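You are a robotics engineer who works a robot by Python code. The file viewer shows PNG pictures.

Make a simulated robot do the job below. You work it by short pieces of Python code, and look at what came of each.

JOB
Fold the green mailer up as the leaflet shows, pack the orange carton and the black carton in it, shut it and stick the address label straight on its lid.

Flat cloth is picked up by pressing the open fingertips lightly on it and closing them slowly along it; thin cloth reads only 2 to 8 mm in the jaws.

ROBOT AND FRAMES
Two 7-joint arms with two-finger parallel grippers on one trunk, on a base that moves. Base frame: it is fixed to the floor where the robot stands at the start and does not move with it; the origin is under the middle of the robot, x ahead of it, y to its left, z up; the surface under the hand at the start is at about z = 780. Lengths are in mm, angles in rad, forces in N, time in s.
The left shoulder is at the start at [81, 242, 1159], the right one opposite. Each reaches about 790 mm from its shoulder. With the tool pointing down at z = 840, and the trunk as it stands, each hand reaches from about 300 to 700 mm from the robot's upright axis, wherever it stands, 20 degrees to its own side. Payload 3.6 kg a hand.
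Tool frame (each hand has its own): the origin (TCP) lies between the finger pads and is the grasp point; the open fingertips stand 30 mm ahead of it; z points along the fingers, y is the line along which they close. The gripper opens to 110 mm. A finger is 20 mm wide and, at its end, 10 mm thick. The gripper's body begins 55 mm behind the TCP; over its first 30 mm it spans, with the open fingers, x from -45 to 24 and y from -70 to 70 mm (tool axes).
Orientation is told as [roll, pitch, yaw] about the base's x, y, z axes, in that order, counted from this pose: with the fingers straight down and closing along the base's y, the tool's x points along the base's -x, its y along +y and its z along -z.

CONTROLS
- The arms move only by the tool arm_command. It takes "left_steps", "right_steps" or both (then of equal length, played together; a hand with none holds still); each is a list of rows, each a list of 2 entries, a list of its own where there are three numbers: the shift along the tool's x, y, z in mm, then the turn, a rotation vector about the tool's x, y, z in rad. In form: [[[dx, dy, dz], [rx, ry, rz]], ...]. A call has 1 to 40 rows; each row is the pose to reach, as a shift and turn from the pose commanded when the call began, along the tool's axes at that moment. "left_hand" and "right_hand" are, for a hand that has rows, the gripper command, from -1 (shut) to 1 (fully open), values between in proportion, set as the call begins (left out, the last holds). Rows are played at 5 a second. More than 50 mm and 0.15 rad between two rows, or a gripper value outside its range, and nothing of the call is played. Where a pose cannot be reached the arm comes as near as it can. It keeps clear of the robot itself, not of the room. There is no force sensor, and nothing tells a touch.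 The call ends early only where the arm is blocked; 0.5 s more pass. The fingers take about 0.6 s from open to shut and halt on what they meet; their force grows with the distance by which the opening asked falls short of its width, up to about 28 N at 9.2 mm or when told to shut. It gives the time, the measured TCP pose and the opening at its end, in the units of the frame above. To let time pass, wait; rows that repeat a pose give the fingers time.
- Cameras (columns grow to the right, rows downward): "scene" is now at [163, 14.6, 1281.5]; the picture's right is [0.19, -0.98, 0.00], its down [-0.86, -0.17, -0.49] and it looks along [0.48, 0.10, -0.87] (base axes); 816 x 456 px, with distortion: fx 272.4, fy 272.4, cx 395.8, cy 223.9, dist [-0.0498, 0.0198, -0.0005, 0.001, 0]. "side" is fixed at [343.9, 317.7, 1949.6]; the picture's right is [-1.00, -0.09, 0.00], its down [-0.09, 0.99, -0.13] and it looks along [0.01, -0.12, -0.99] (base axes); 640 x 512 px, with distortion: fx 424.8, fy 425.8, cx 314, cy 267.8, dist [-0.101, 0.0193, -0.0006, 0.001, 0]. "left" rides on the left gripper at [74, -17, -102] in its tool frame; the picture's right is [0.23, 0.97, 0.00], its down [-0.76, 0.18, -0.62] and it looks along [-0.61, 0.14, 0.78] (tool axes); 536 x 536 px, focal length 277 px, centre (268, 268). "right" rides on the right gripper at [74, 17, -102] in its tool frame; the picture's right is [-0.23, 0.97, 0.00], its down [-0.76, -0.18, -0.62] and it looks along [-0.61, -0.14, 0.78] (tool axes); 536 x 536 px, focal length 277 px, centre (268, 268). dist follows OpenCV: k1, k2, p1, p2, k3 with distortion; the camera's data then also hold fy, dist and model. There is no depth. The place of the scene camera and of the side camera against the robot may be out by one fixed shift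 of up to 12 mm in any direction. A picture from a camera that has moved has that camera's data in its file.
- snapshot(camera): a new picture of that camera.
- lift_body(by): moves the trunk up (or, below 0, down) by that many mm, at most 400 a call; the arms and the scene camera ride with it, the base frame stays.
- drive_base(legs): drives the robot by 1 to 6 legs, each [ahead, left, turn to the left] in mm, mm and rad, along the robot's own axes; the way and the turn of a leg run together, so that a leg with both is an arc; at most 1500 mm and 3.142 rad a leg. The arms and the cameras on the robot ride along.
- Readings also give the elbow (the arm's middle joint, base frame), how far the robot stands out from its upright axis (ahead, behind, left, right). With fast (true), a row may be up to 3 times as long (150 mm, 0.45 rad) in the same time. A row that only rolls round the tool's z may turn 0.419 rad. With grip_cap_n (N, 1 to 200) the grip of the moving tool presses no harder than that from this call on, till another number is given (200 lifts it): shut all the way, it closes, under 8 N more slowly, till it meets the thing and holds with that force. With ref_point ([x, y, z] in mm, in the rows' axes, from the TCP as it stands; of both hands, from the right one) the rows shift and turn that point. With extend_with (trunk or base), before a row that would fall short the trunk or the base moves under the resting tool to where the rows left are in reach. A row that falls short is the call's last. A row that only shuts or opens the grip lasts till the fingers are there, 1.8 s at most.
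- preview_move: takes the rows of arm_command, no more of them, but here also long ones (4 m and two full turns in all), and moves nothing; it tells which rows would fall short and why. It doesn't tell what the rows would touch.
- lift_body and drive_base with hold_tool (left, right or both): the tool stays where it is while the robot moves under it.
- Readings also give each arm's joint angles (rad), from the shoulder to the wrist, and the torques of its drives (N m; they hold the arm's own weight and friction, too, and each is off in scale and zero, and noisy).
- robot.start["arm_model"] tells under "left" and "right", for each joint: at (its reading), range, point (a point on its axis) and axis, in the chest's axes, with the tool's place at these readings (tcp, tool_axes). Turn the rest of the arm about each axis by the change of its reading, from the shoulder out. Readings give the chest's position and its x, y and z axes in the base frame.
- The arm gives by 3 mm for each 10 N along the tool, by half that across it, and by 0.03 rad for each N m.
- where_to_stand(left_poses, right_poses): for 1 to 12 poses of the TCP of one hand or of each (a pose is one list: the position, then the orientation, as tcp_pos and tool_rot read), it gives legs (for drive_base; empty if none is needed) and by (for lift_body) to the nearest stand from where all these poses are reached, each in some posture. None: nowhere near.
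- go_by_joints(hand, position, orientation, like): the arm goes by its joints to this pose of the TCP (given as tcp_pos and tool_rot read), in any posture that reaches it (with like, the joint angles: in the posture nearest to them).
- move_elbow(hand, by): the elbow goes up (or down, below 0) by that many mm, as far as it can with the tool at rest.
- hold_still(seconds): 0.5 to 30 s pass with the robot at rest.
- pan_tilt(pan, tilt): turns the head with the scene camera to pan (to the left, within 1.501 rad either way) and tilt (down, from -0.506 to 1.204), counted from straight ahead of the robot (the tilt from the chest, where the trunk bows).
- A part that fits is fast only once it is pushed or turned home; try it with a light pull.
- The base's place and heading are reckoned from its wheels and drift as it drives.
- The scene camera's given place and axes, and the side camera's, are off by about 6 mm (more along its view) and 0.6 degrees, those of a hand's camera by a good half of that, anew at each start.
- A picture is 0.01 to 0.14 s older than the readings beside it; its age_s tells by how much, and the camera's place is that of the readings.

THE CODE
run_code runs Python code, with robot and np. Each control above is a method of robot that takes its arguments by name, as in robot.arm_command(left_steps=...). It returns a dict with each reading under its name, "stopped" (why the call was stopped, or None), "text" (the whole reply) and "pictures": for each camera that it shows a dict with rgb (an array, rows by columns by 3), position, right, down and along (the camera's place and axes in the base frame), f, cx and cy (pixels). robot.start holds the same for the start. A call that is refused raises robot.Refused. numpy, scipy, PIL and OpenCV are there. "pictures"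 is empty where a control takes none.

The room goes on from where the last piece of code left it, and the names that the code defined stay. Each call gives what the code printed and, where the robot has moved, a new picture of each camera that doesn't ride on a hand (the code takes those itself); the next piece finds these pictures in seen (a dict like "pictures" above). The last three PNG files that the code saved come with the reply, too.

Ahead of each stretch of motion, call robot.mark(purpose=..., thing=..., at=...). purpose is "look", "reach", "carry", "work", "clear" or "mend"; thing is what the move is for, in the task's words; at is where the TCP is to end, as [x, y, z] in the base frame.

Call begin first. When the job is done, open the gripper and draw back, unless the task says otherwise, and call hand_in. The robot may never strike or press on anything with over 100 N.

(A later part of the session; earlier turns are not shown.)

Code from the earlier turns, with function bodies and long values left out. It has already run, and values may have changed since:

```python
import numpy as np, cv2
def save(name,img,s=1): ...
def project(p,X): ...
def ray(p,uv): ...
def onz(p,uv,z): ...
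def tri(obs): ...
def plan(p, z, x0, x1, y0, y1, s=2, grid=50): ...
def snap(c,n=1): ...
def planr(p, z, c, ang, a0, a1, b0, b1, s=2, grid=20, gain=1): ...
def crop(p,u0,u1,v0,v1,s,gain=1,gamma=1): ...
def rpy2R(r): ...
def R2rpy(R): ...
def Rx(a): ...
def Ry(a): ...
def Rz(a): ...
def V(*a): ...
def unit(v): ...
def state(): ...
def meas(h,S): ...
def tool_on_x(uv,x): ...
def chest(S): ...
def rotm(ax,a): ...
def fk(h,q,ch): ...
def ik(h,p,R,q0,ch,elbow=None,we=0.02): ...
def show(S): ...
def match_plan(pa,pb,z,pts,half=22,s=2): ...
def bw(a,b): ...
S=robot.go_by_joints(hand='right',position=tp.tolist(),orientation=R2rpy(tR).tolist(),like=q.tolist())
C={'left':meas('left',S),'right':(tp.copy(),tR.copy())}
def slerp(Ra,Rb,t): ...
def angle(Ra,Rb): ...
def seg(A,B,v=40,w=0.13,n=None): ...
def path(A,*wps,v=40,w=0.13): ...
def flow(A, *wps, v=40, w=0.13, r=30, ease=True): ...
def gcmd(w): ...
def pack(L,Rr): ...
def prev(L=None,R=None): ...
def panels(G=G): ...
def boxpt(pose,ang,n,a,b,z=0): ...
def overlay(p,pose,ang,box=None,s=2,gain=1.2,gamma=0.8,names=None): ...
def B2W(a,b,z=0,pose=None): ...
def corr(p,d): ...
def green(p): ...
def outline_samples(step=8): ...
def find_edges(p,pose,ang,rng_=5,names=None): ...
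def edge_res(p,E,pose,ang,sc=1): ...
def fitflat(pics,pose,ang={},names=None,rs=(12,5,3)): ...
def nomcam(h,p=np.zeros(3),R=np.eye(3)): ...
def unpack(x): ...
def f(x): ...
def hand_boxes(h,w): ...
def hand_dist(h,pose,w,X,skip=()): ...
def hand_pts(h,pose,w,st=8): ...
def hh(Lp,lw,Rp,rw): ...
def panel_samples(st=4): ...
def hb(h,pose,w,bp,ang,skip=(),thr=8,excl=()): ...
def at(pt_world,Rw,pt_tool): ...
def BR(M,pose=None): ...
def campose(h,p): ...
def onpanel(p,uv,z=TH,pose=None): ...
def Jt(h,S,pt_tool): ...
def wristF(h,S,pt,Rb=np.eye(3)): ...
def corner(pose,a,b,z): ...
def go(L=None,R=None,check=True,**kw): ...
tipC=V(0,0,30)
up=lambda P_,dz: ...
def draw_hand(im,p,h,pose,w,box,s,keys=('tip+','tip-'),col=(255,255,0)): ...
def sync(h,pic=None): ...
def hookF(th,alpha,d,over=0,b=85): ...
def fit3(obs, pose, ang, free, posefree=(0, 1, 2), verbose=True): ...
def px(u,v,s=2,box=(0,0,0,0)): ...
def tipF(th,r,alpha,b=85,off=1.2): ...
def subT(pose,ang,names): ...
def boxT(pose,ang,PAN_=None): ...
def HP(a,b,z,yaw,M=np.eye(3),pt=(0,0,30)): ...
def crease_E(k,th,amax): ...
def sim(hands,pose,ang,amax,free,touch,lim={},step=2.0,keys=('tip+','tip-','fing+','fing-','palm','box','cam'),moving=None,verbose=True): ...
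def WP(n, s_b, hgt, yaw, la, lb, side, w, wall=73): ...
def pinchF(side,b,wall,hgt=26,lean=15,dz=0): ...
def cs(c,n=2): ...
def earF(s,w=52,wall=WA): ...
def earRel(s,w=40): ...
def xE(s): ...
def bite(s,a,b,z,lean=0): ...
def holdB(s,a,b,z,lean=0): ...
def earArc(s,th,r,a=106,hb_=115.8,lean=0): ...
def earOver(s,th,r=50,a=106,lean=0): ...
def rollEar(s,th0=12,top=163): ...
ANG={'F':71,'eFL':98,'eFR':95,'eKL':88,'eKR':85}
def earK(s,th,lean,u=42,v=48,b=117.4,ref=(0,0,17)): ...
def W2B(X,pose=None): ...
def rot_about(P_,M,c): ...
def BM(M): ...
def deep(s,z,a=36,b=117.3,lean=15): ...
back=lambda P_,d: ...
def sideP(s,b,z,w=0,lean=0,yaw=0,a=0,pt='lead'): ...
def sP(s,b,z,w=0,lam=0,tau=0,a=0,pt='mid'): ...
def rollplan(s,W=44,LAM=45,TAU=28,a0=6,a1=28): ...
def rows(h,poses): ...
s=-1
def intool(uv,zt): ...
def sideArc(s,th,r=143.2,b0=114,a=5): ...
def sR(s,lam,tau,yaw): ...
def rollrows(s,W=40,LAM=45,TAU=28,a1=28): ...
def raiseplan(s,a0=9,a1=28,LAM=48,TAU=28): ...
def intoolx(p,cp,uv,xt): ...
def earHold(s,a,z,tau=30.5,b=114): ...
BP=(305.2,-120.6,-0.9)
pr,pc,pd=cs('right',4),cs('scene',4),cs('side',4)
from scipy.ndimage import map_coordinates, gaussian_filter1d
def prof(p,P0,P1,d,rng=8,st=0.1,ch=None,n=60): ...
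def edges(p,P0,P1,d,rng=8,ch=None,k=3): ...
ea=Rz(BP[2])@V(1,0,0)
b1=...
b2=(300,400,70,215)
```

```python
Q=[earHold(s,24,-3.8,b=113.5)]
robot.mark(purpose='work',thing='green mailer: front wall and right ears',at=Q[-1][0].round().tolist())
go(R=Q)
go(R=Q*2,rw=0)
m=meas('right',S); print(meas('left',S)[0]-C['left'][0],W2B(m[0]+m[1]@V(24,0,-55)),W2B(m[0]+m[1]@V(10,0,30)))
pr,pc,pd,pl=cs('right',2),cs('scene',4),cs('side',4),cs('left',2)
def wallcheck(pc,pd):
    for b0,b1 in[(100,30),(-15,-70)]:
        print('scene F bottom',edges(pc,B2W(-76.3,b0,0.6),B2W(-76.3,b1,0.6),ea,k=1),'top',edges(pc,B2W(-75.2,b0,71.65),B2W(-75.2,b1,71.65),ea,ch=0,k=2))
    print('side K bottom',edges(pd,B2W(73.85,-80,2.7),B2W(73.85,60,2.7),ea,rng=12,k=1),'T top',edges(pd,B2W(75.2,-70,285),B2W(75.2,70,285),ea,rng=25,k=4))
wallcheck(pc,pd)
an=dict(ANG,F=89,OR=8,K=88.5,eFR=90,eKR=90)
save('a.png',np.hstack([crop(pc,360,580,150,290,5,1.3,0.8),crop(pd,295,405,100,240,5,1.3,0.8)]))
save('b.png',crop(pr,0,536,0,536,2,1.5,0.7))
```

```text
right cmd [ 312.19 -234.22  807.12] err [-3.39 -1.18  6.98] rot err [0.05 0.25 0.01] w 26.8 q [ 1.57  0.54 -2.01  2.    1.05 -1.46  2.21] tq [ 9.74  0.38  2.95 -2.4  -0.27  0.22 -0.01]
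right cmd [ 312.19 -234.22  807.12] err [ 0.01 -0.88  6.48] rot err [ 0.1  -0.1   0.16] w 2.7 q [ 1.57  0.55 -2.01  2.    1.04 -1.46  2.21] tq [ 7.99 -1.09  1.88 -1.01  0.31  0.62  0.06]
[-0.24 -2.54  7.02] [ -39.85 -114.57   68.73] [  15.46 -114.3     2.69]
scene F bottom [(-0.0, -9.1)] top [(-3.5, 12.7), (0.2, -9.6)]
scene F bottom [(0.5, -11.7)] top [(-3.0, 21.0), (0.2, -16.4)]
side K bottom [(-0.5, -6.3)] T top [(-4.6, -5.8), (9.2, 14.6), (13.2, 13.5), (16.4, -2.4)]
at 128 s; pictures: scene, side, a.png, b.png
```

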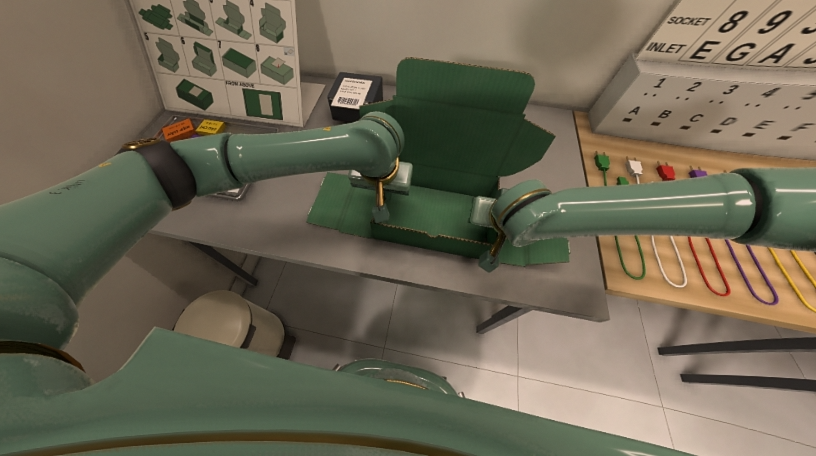

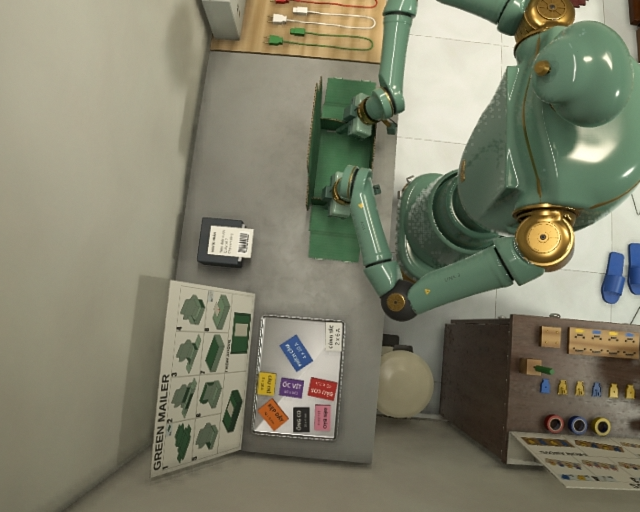

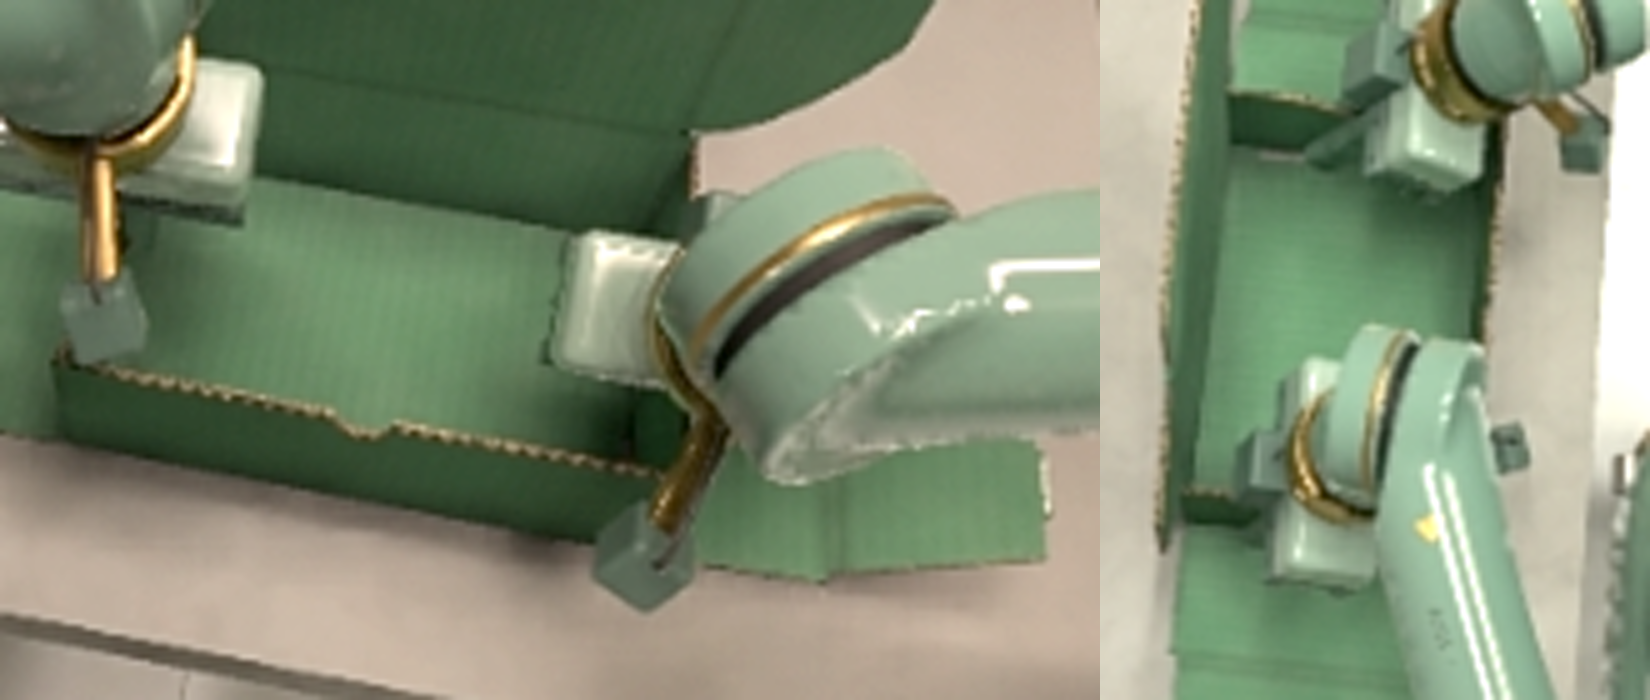

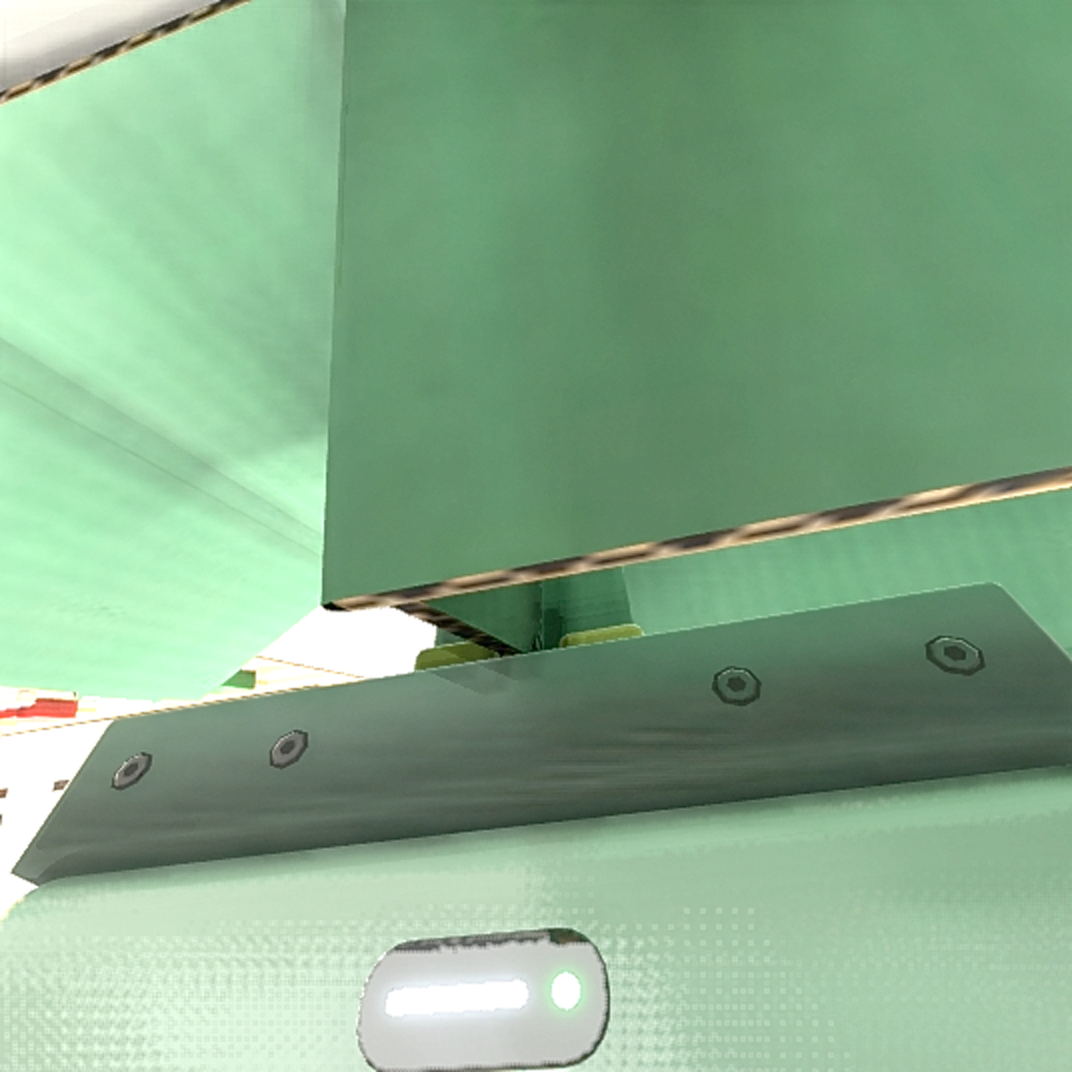

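```python
ANG.update(F=88.8,K=88.5,OR=10,eFR=91,eKR=91,eKL=86)
s=1
L0=C['left']
Q1=[up(L0,14),up(L0,48),(L0[0]+V(-8,0,84),L0[1])]
Q2=flow(Q1[-1],at(B2W(14,205,72),sR(1,0,8,38),tipC),bite(1,6,270,42),bite(1,6,271,14),v=30,w=0.145,r=30)
print(len(Q2),[hb('left',p,8,BP,ANG,thr=8) for p in Q2])
r=prev(L=Q1+Q2)
robot.mark(purpose='clear',thing='green mailer: back left ear',at=Q1[-1][0].round().tolist())
go(L=Q1,lw=16)
robot.mark(purpose='reach',thing='green mailer: left side wall',at=Q2[-1][0].round().tolist())
go(L=Q2,lw=0)
print(meas('right',S)[0]-C['right'][0])
pl,pc,pd=cs('left',2),cs('scene',4),cs('side',4)
wallcheck(pc,pd)
save('a.png',np.hstack([overlay(pc,BP,ANG,(300,520,150,290),5,names=['base','F','OL','IL','eFL','eKL']),overlay(pd,BP,ANG,(295,405,130,270),5,names=['base','F','OL','IL','eFL','eKL'])]))
save('b.png',overlay(pl,BP,ANG,(120,420,150,330),4,names=['OL','SL','IL']))
```

```text
13 [[], [], [], [], [], [], [], [], [], [], [], [], []]
PREVIEW 16 0 every row is in reach
left cmd [322.24  -5.36 891.28] err [ 0.36 -1.84  0.22] rot err [-0.17 -0.18 -0.46] w 16.3 q [ 1.33  0.55 -1.36  1.92  1.63 -1.96  1.94] tq [14.79  0.25  4.81  2.9  -0.18 -0.05 -0.01]
left cmd [315.61 160.27 824.  ] err [ 0.99 -0.47 -0.6 ] rot err [-0.18 -0.23 -0.03] w 0.2 q [ 1.09  0.87 -1.15  1.76  1.75 -1.87 -0.18] tq [13.7   3.37  4.81  3.25 -0.07  0.03  0.03]
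[ 0.41 -0.48  6.38]
scene F bottom [(-0.0, -9.3)] top [(-3.6, 18.9), (0.2, -12.7)]
scene F bottom [(0.6, -11.6)] top [(-2.7, 20.9), (0.5, -16.9)]
side K bottom [(-0.4, -6.2)] T top [(-4.3, -5.3), (9.3, 14.6), (13.4, 13.4), (16.6, -2.3)]
at 133 s; pictures: scene, side, a.png, b.png
```

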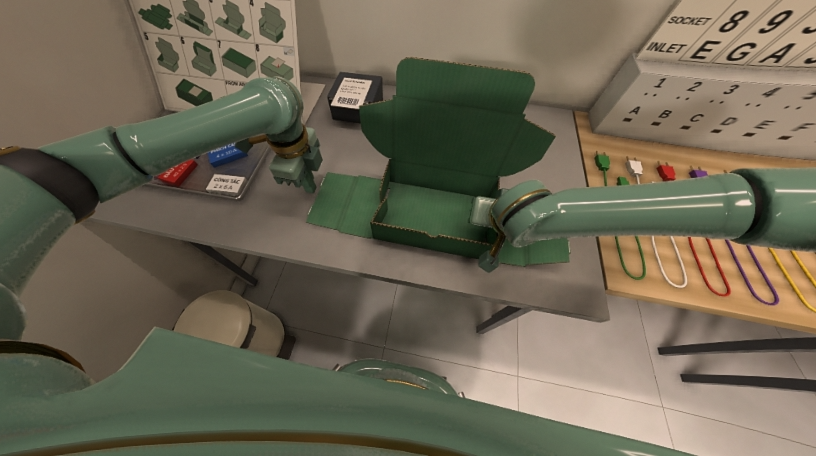

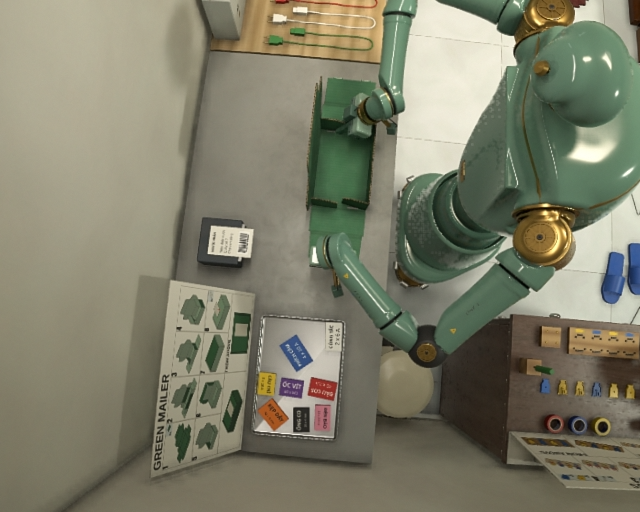

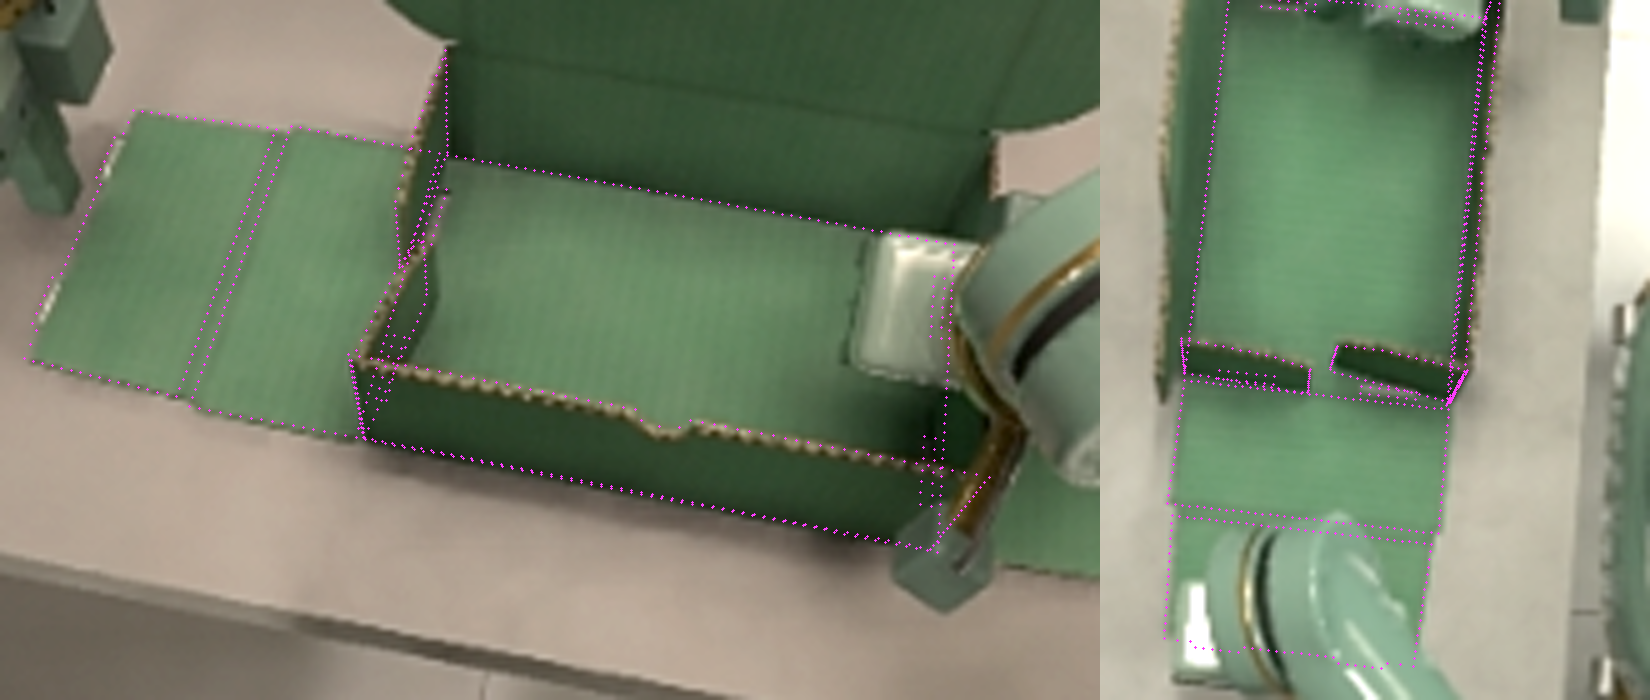

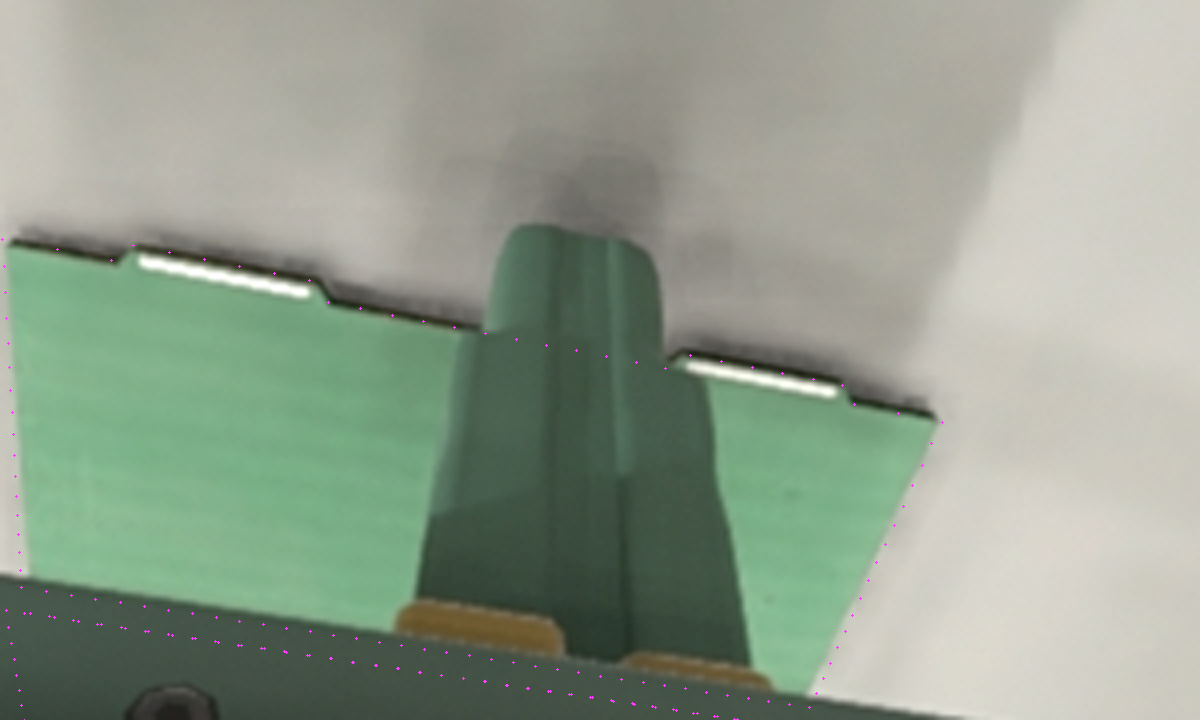

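```python
Q=[bite(1,5,270,3),bite(1,5,267.5,-1.0),bite(1,5,262.5,-1.0),bite(1,5,258,-0.8)]+[sideArc(1,th,b0=115.2) for th in (2,6,12,20)]
robot.mark(purpose='work',thing='green mailer: left side wall',at=Q[-1][0].round().tolist())
f0=wristF('left',S,tipC)
go(L=Q)
print(meas('right',S)[0]-C['right'][0],f0,wristF('left',S,tipC),W2B(meas('left',S)[0]))
pl,pc,pd=cs('left',2),cs('scene',2),cs('side',2)
an=dict(ANG,OL=9,SL=15,IL=7)
save('a.png',overlay(pc,BP,an,(280,520,150,290),5,names=['base','F','OL','IL','eFL','eKL']))
save('b.png',overlay(pl,BP,an,(100,400,150,330),4,names=['OL','SL','IL']))
```

```text
left cmd [314.28 139.05 859.48] err [ 1.92 -0.25 -0.18] rot err [ 0.34 -0.35  0.14] w 0.2 q [ 1.18  0.85 -1.18  1.81  1.85 -1.97 -0.05] tq [13.25  0.29  4.75  4.37  0.4   1.1   0.02]
[ 0.71 -2.18  6.88] [ 0.51 -0.07] [ 2.28 -5.69] [  6.92 259.54  79.3 ]
at 135 s; pictures: scene, side, a.png, b.png
```

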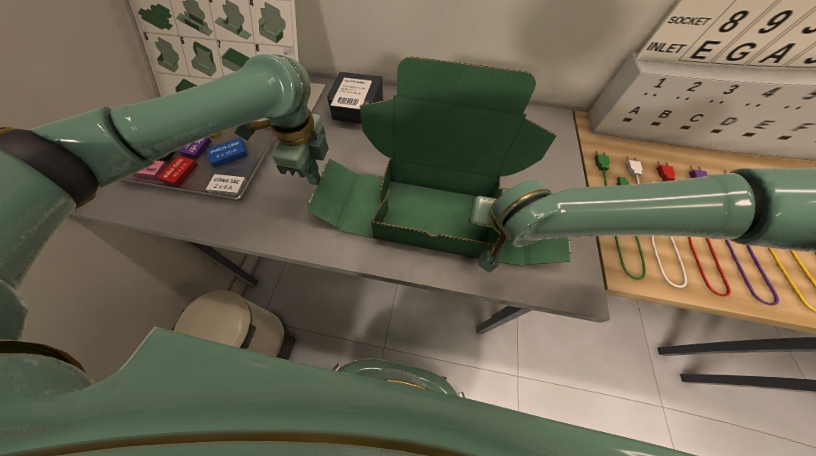

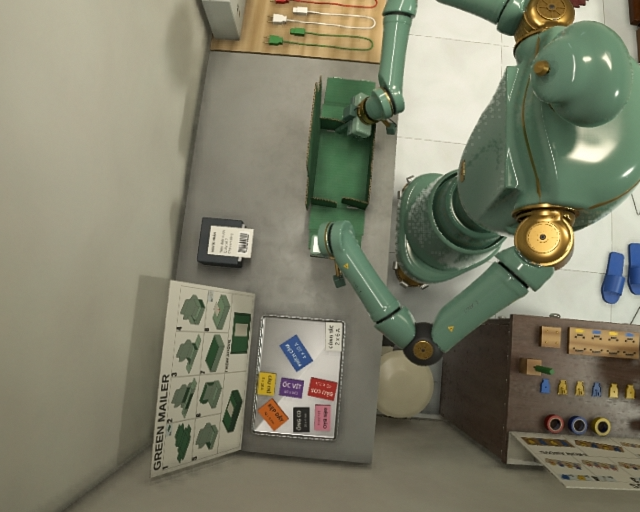

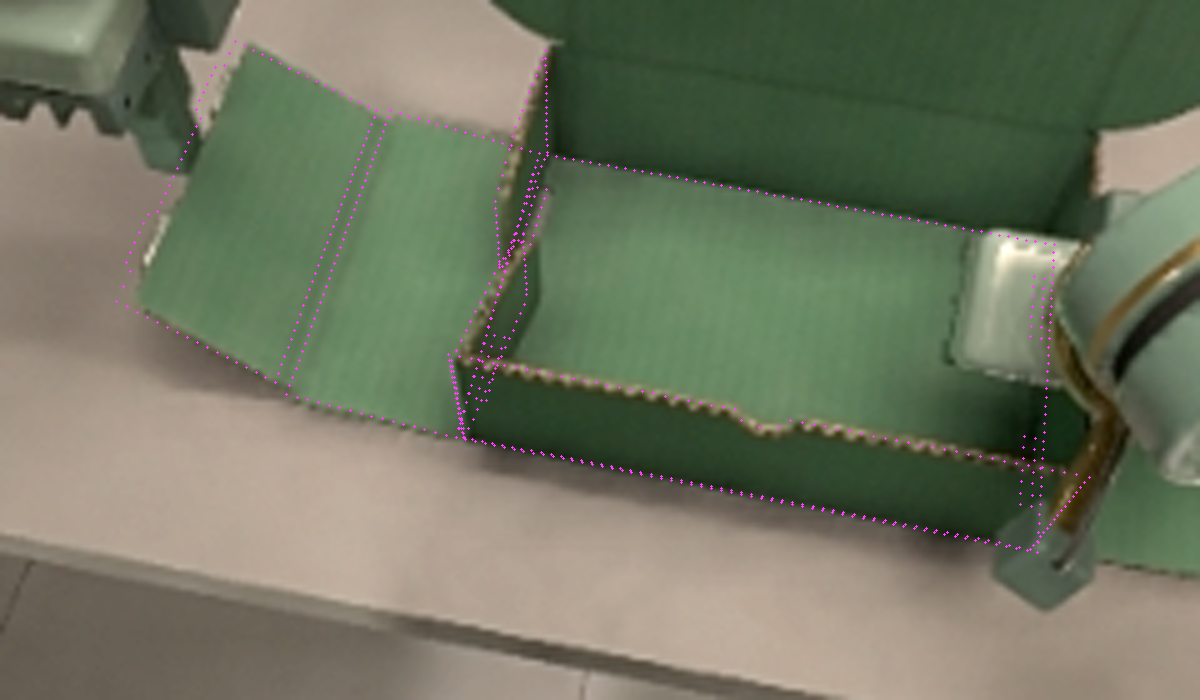

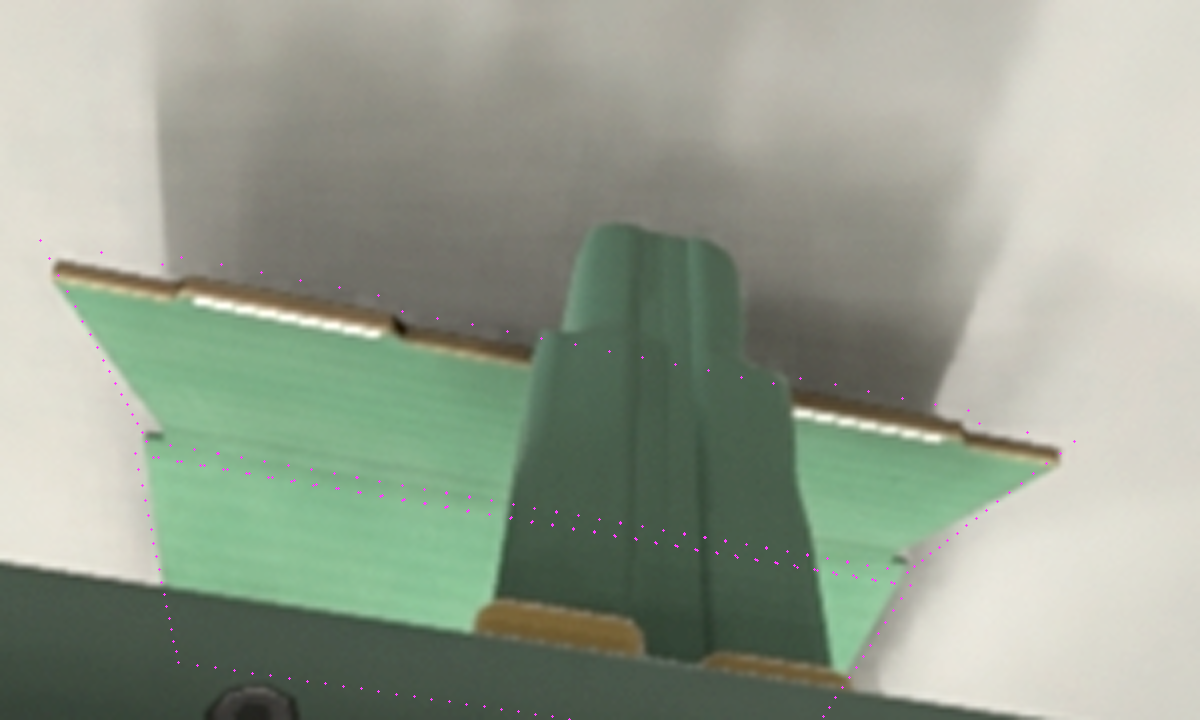

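```python
BP=(305.6,-122.6,-1.0)
Q=raiseplan(1,a0=6,a1=24)
robot.mark(purpose='work',thing='green mailer: left side wall',at=Q[-1][0].round().tolist())
go(L=Q)
print(meas('right',S)[0]-C['right'][0])
pl,pc,pd=cs('left',2),cs('scene',4),cs('side',4)
wallcheck(pc,pd)
an=dict(ANG,OL=71,SL=12,IL=4)
save('a.png',np.hstack([overlay(pc,BP,an,(300,520,130,270),5,names=['base','F','OL','IL','eFL','eKL']),overlay(pd,BP,an,(295,405,130,270),5,names=['base','F','OL','IL','eFL','eKL'])]))
save('b.png',overlay(pl,BP,an,None,2,names=['OL','SL','IL','WL']))
```

```text
left cmd [318.49  47.74 893.68] err [ 0.51 -2.94  1.02] rot err [-0.33 -0.03  0.13] w 0.2 q [ 0.69  0.98 -0.83  2.08  1.36 -0.81  1.23] tq [10.81  4.26  4.32  5.06  0.08  0.66 -0.01]
[ 1.11 -1.78  6.88]
scene F bottom [(2.7, -9.3)] top [(-0.8, 22.0), (3.0, -13.2)]
scene F bottom [(2.5, -10.8)] top [(-1.4, 20.6), (2.6, -14.9)]
side K bottom [(2.0, -7.0)] T top [(-3.9, -6.4), (5.5, 2.4), (11.4, 12.7), (15.4, 13.1)]
at 139 s; pictures: scene, side, a.png, b.png
```

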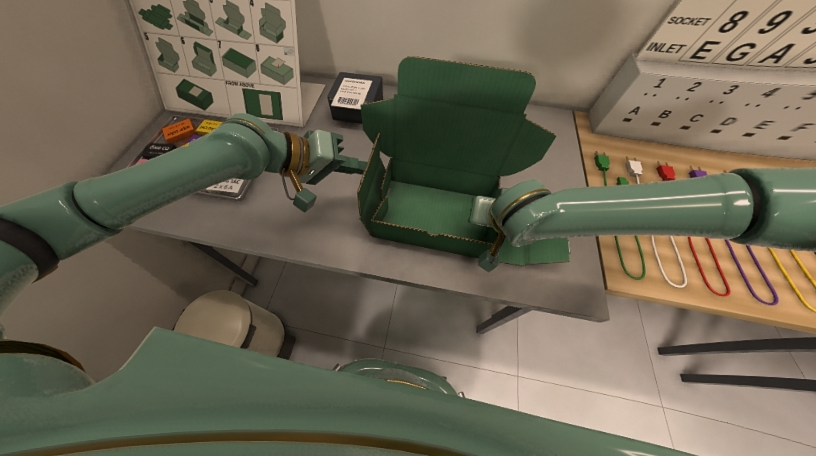

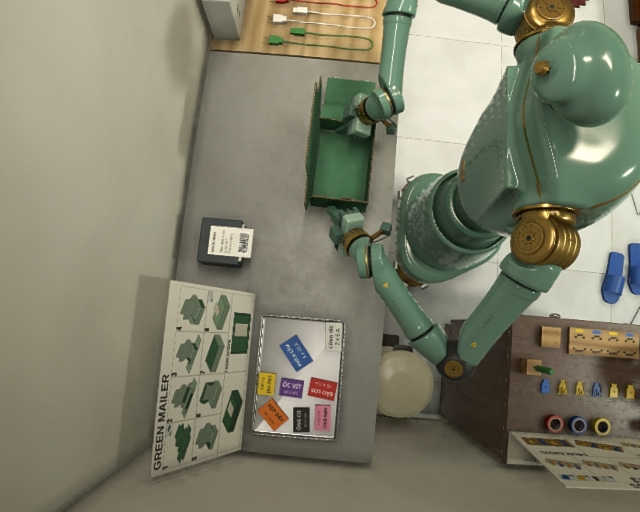

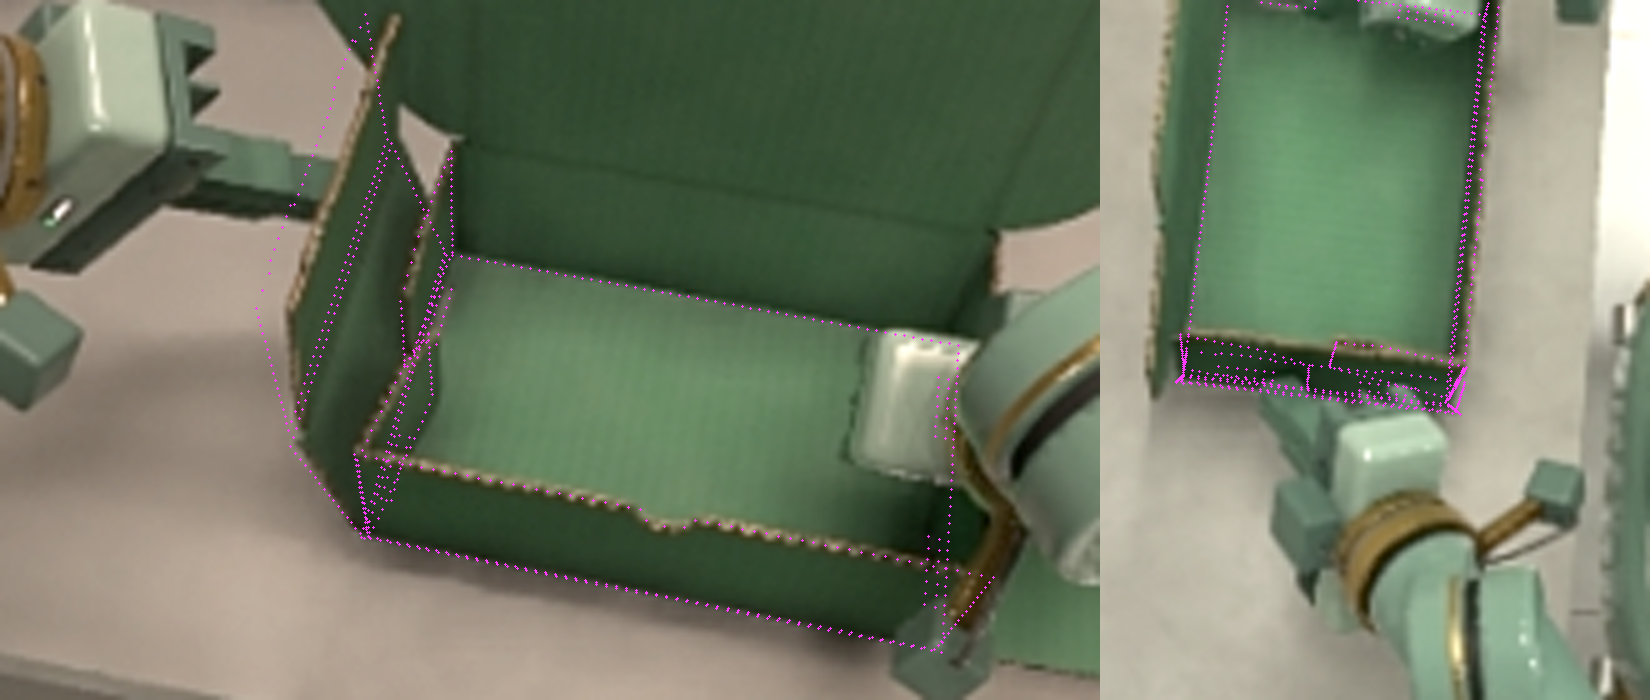

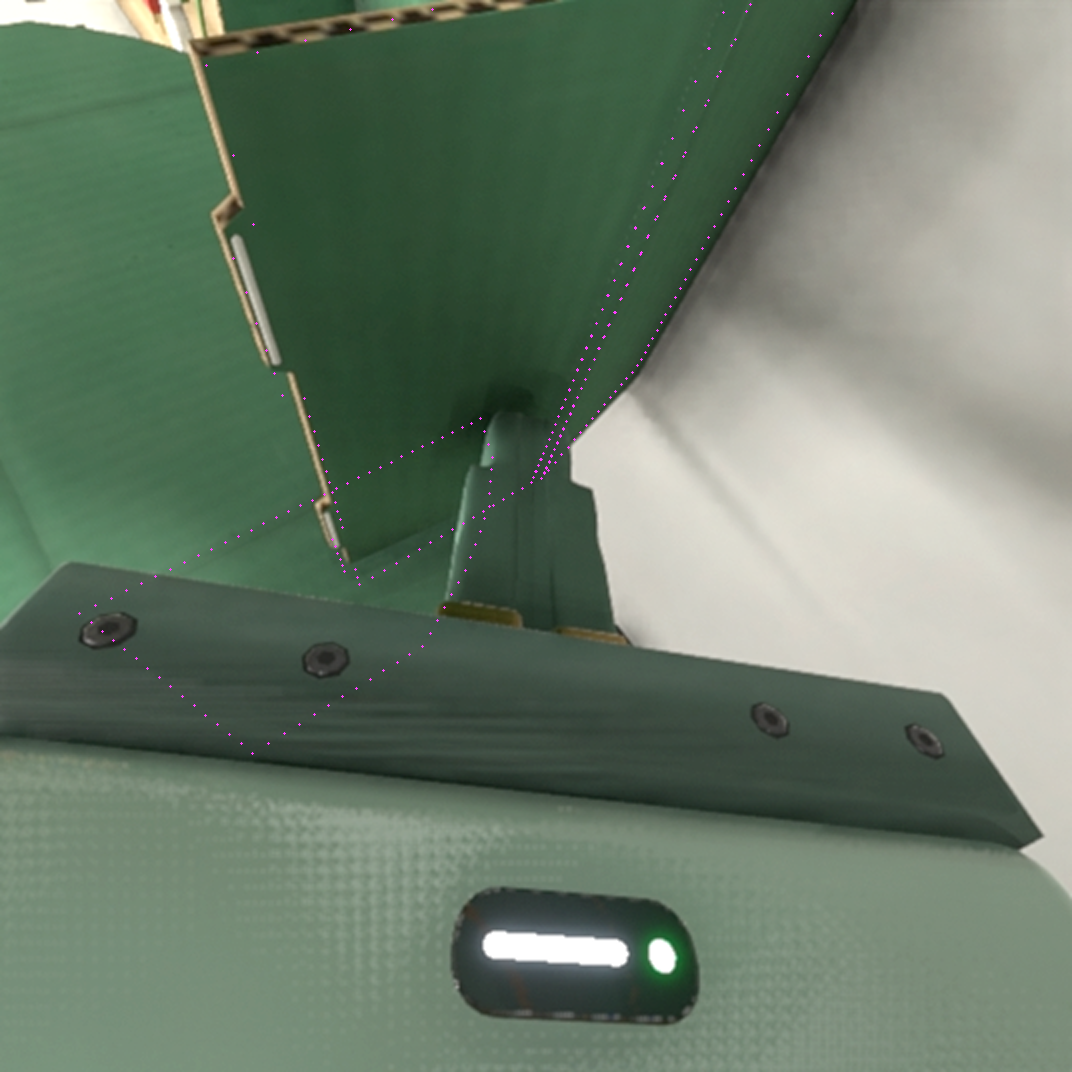

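```python
BP=(308.0,-122.7,-1.1); C['left']=(C['left'][0]+V(0.6,-2.0,0.4),C['left'][1])
def roll1(s,a=24,W=42,ob=122.5):
    return [sP(s,153,73,W,47,28,a,'opad'),sP(s,141,65,W,45,28,a,'opad'),sP(s,131,61,W,44,28,a,'opad'),sP(s,124.5,60,W,39,28,a,'opad'),sP(s,ob,59,W,33,28,a+1,'opad'),sP(s,ob,56,W,25,28,a+2,'opad')]
Q=roll1(1)
robot.mark(purpose='work',thing='green mailer: left inner wall',at=Q[-1][0].round().tolist())
go(L=Q,lw=42)
print(meas('right',S)[0]-C['right'][0],W2B(meas('left',S)[0]+meas('left',S)[1]@V(0,21,30)))
pl,pc,pd=cs('left',2),cs('scene',4),cs('side',4)
wallcheck(pc,pd)
an=dict(ANG,OL=90,SL=75,IL=20)
save('a.png',np.hstack([overlay(pc,BP,an,(340,450,140,260),8,names=['base','F','OL','IL']),overlay(pd,BP,an,(295,395,130,250),8,names=['base','F','OL','IL'])]))
save('b.png',overlay(pl,BP,an,None,2,names=['OL','SL','IL','WL']))
```

```text
left cmd [322.11  -8.29 868.88] err [-2.01  0.99  1.42] rot err [-0.08 -0.16 -0.04] w 42.3 q [ 0.87  0.7  -1.01  2.08  1.11 -1.42  1.64] tq [11.38  2.08  3.57  4.1  -0.01  0.26 -0.02]
[ 1.21 -1.78  6.88] [ 24.07 123.4   57.45]
scene F bottom [(0.4, -9.4)] top [(-3.2, 23.5), (0.2, -26.2)]
scene F bottom [(0.4, -10.7)] top [(-3.6, 19.7), (0.5, -14.1)]
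side K bottom [(-0.5, -6.3)] T top [(-6.3, -6.3), (3.2, 2.5), (9.0, 12.3), (13.1, 13.3)]
at 141 s; pictures: scene, side, a.png, b.png
```

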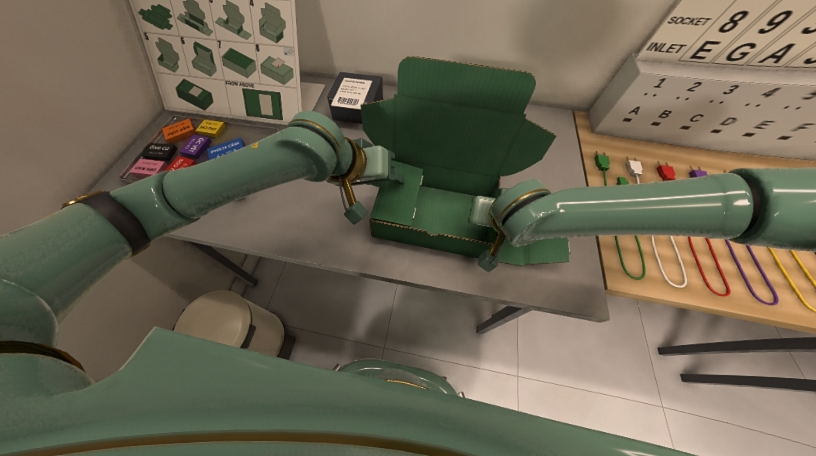

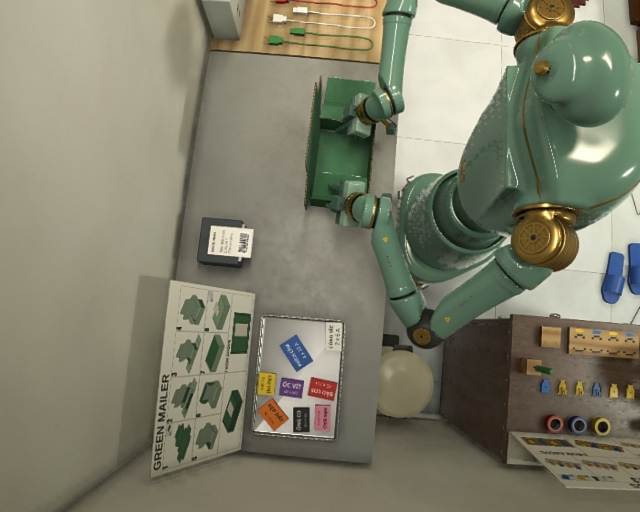

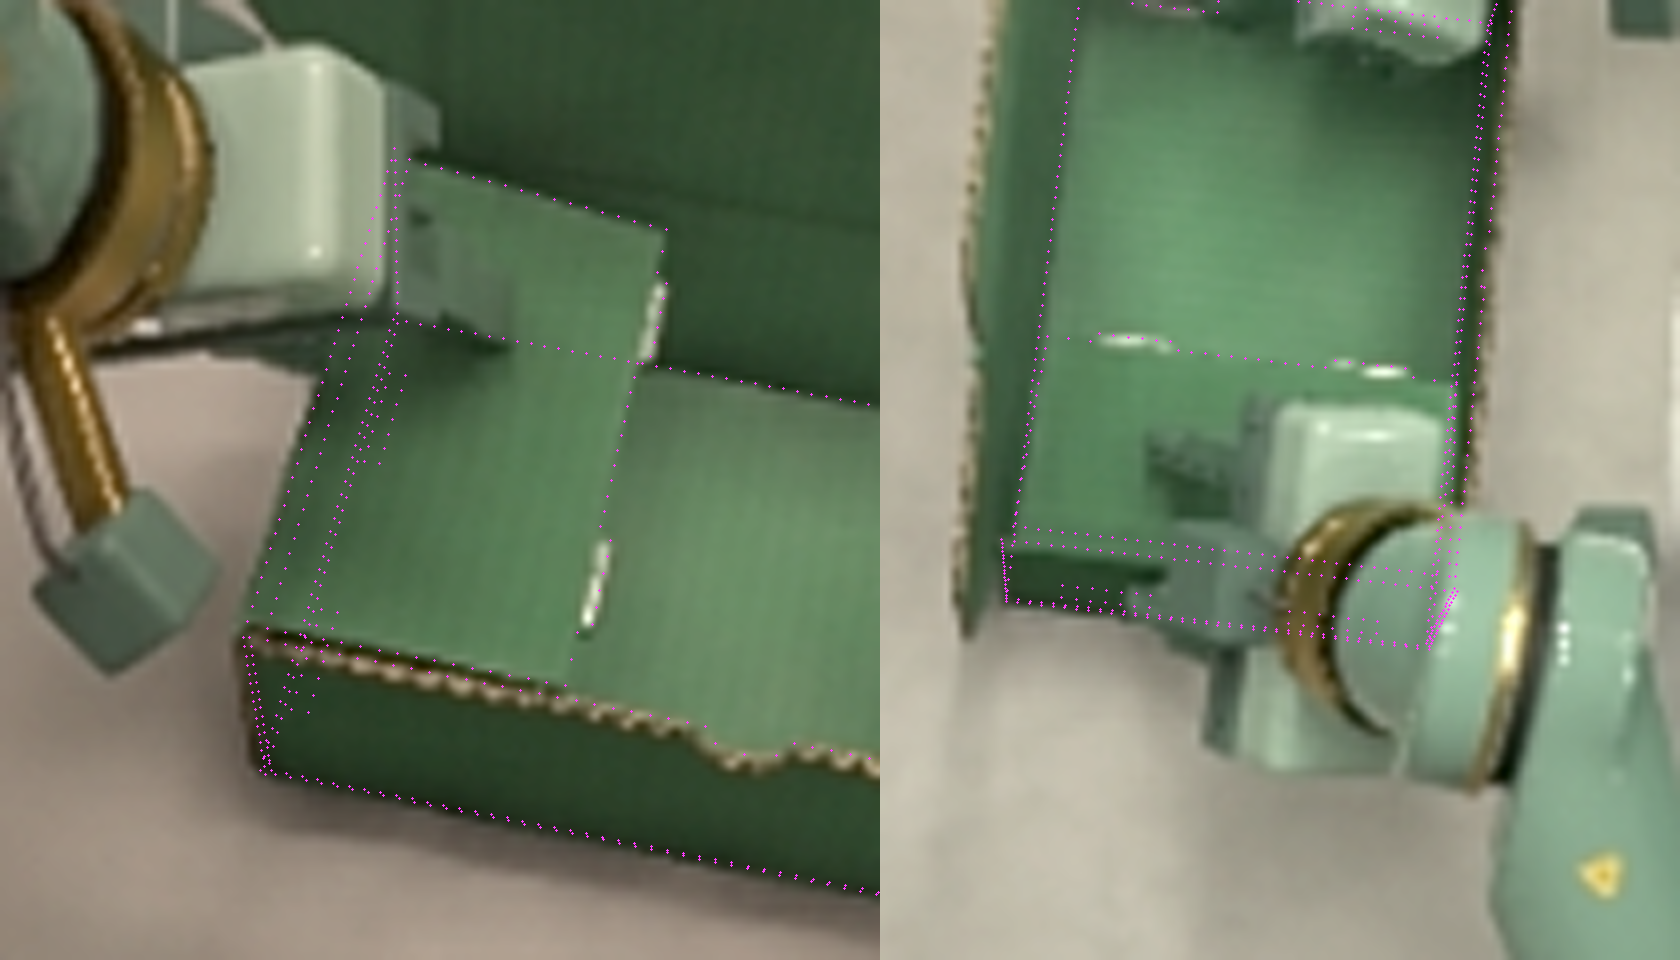

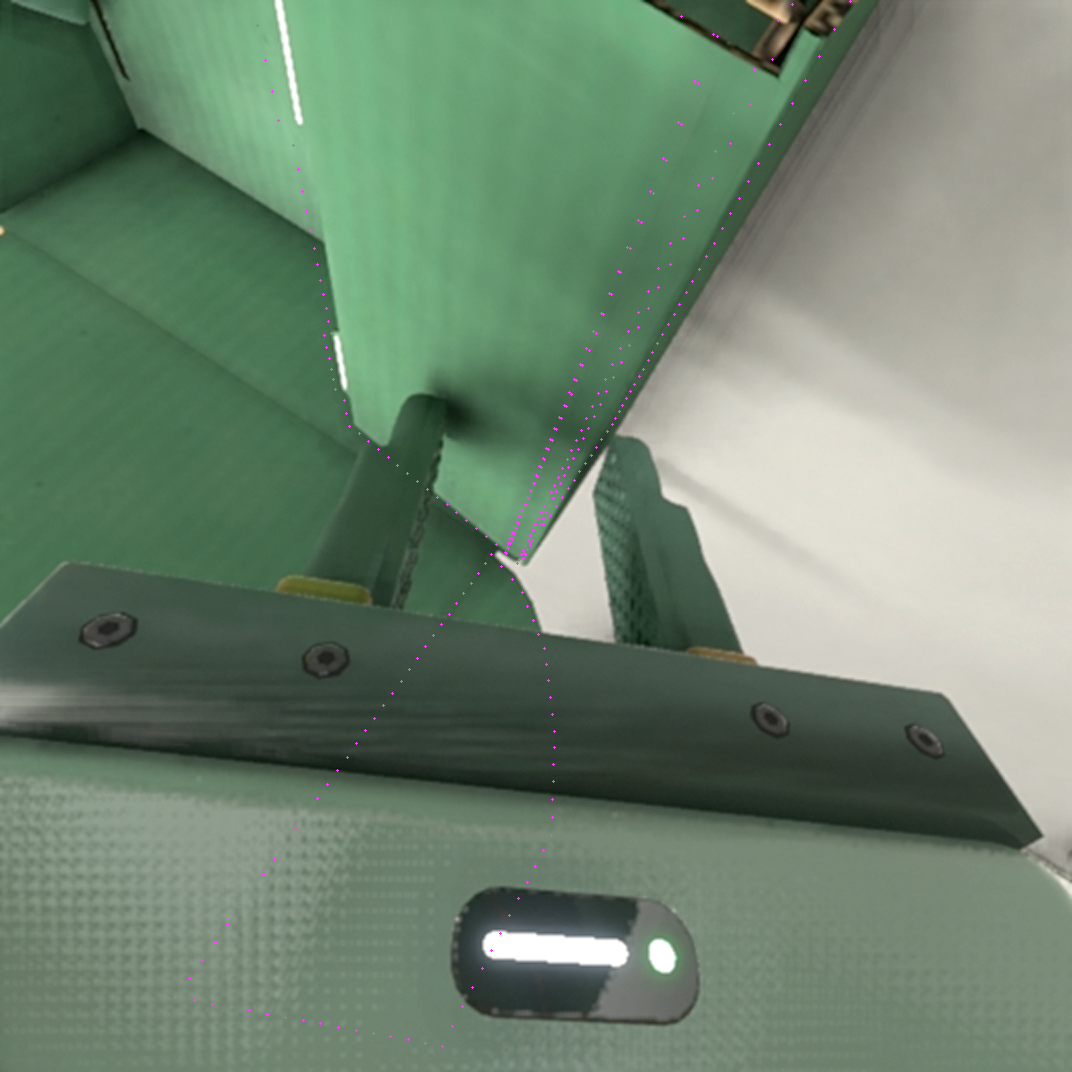

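```python
def roll2(s,a=26,W=42,ob=121.5):
    return [sP(s,ob,53,W,17,28,a+1,'opad'),sP(s,ob,48,W,9,28,a+2,'opad'),sP(s,ob,42,W,2,28,a+3,'opad'),sP(s,ob+1.5,35,W,0,28,a+4,'opad'),sP(s,ob+5.5,29,W,0,28,a+4,'opad')]
Q=roll2(1)
robot.mark(purpose='work',thing='green mailer: left inner wall',at=Q[-1][0].round().tolist())
go(L=Q)
print(meas('right',S)[0]-C['right'][0],W2B(meas('left',S)[0]+meas('left',S)[1]@V(0,21,30)))
pl,pc,pd=cs('left',2),cs('scene',4),cs('side',4)
an=dict(ANG,OL=86,SL=90,IL=66)
save('a.png',np.hstack([overlay(pc,BP,an,(340,450,140,260),8,names=['base','F','OL','IL']),overlay(pd,BP,an,(295,395,130,250),8,names=['base','F','OL','IL'])]))
save('b.png',overlay(pl,BP,an,None,2,1.5,0.7,names=['OL','SL','IL']))
```

```text
left cmd [325.95 -17.03 835.49] err [ 0.15 -1.77  0.41] rot err [-0.11 -0.36 -0.21] w 42.4 q [ 0.98  0.49 -1.21  1.95  1.09 -1.92  1.83] tq [12.08  1.53  3.7   4.77 -0.24 -0.29 -0.02]
[ 1.21 -1.78  6.88] [ 30.43 125.13  29.46]
at 142 s; pictures: scene, side, a.png, b.png
```

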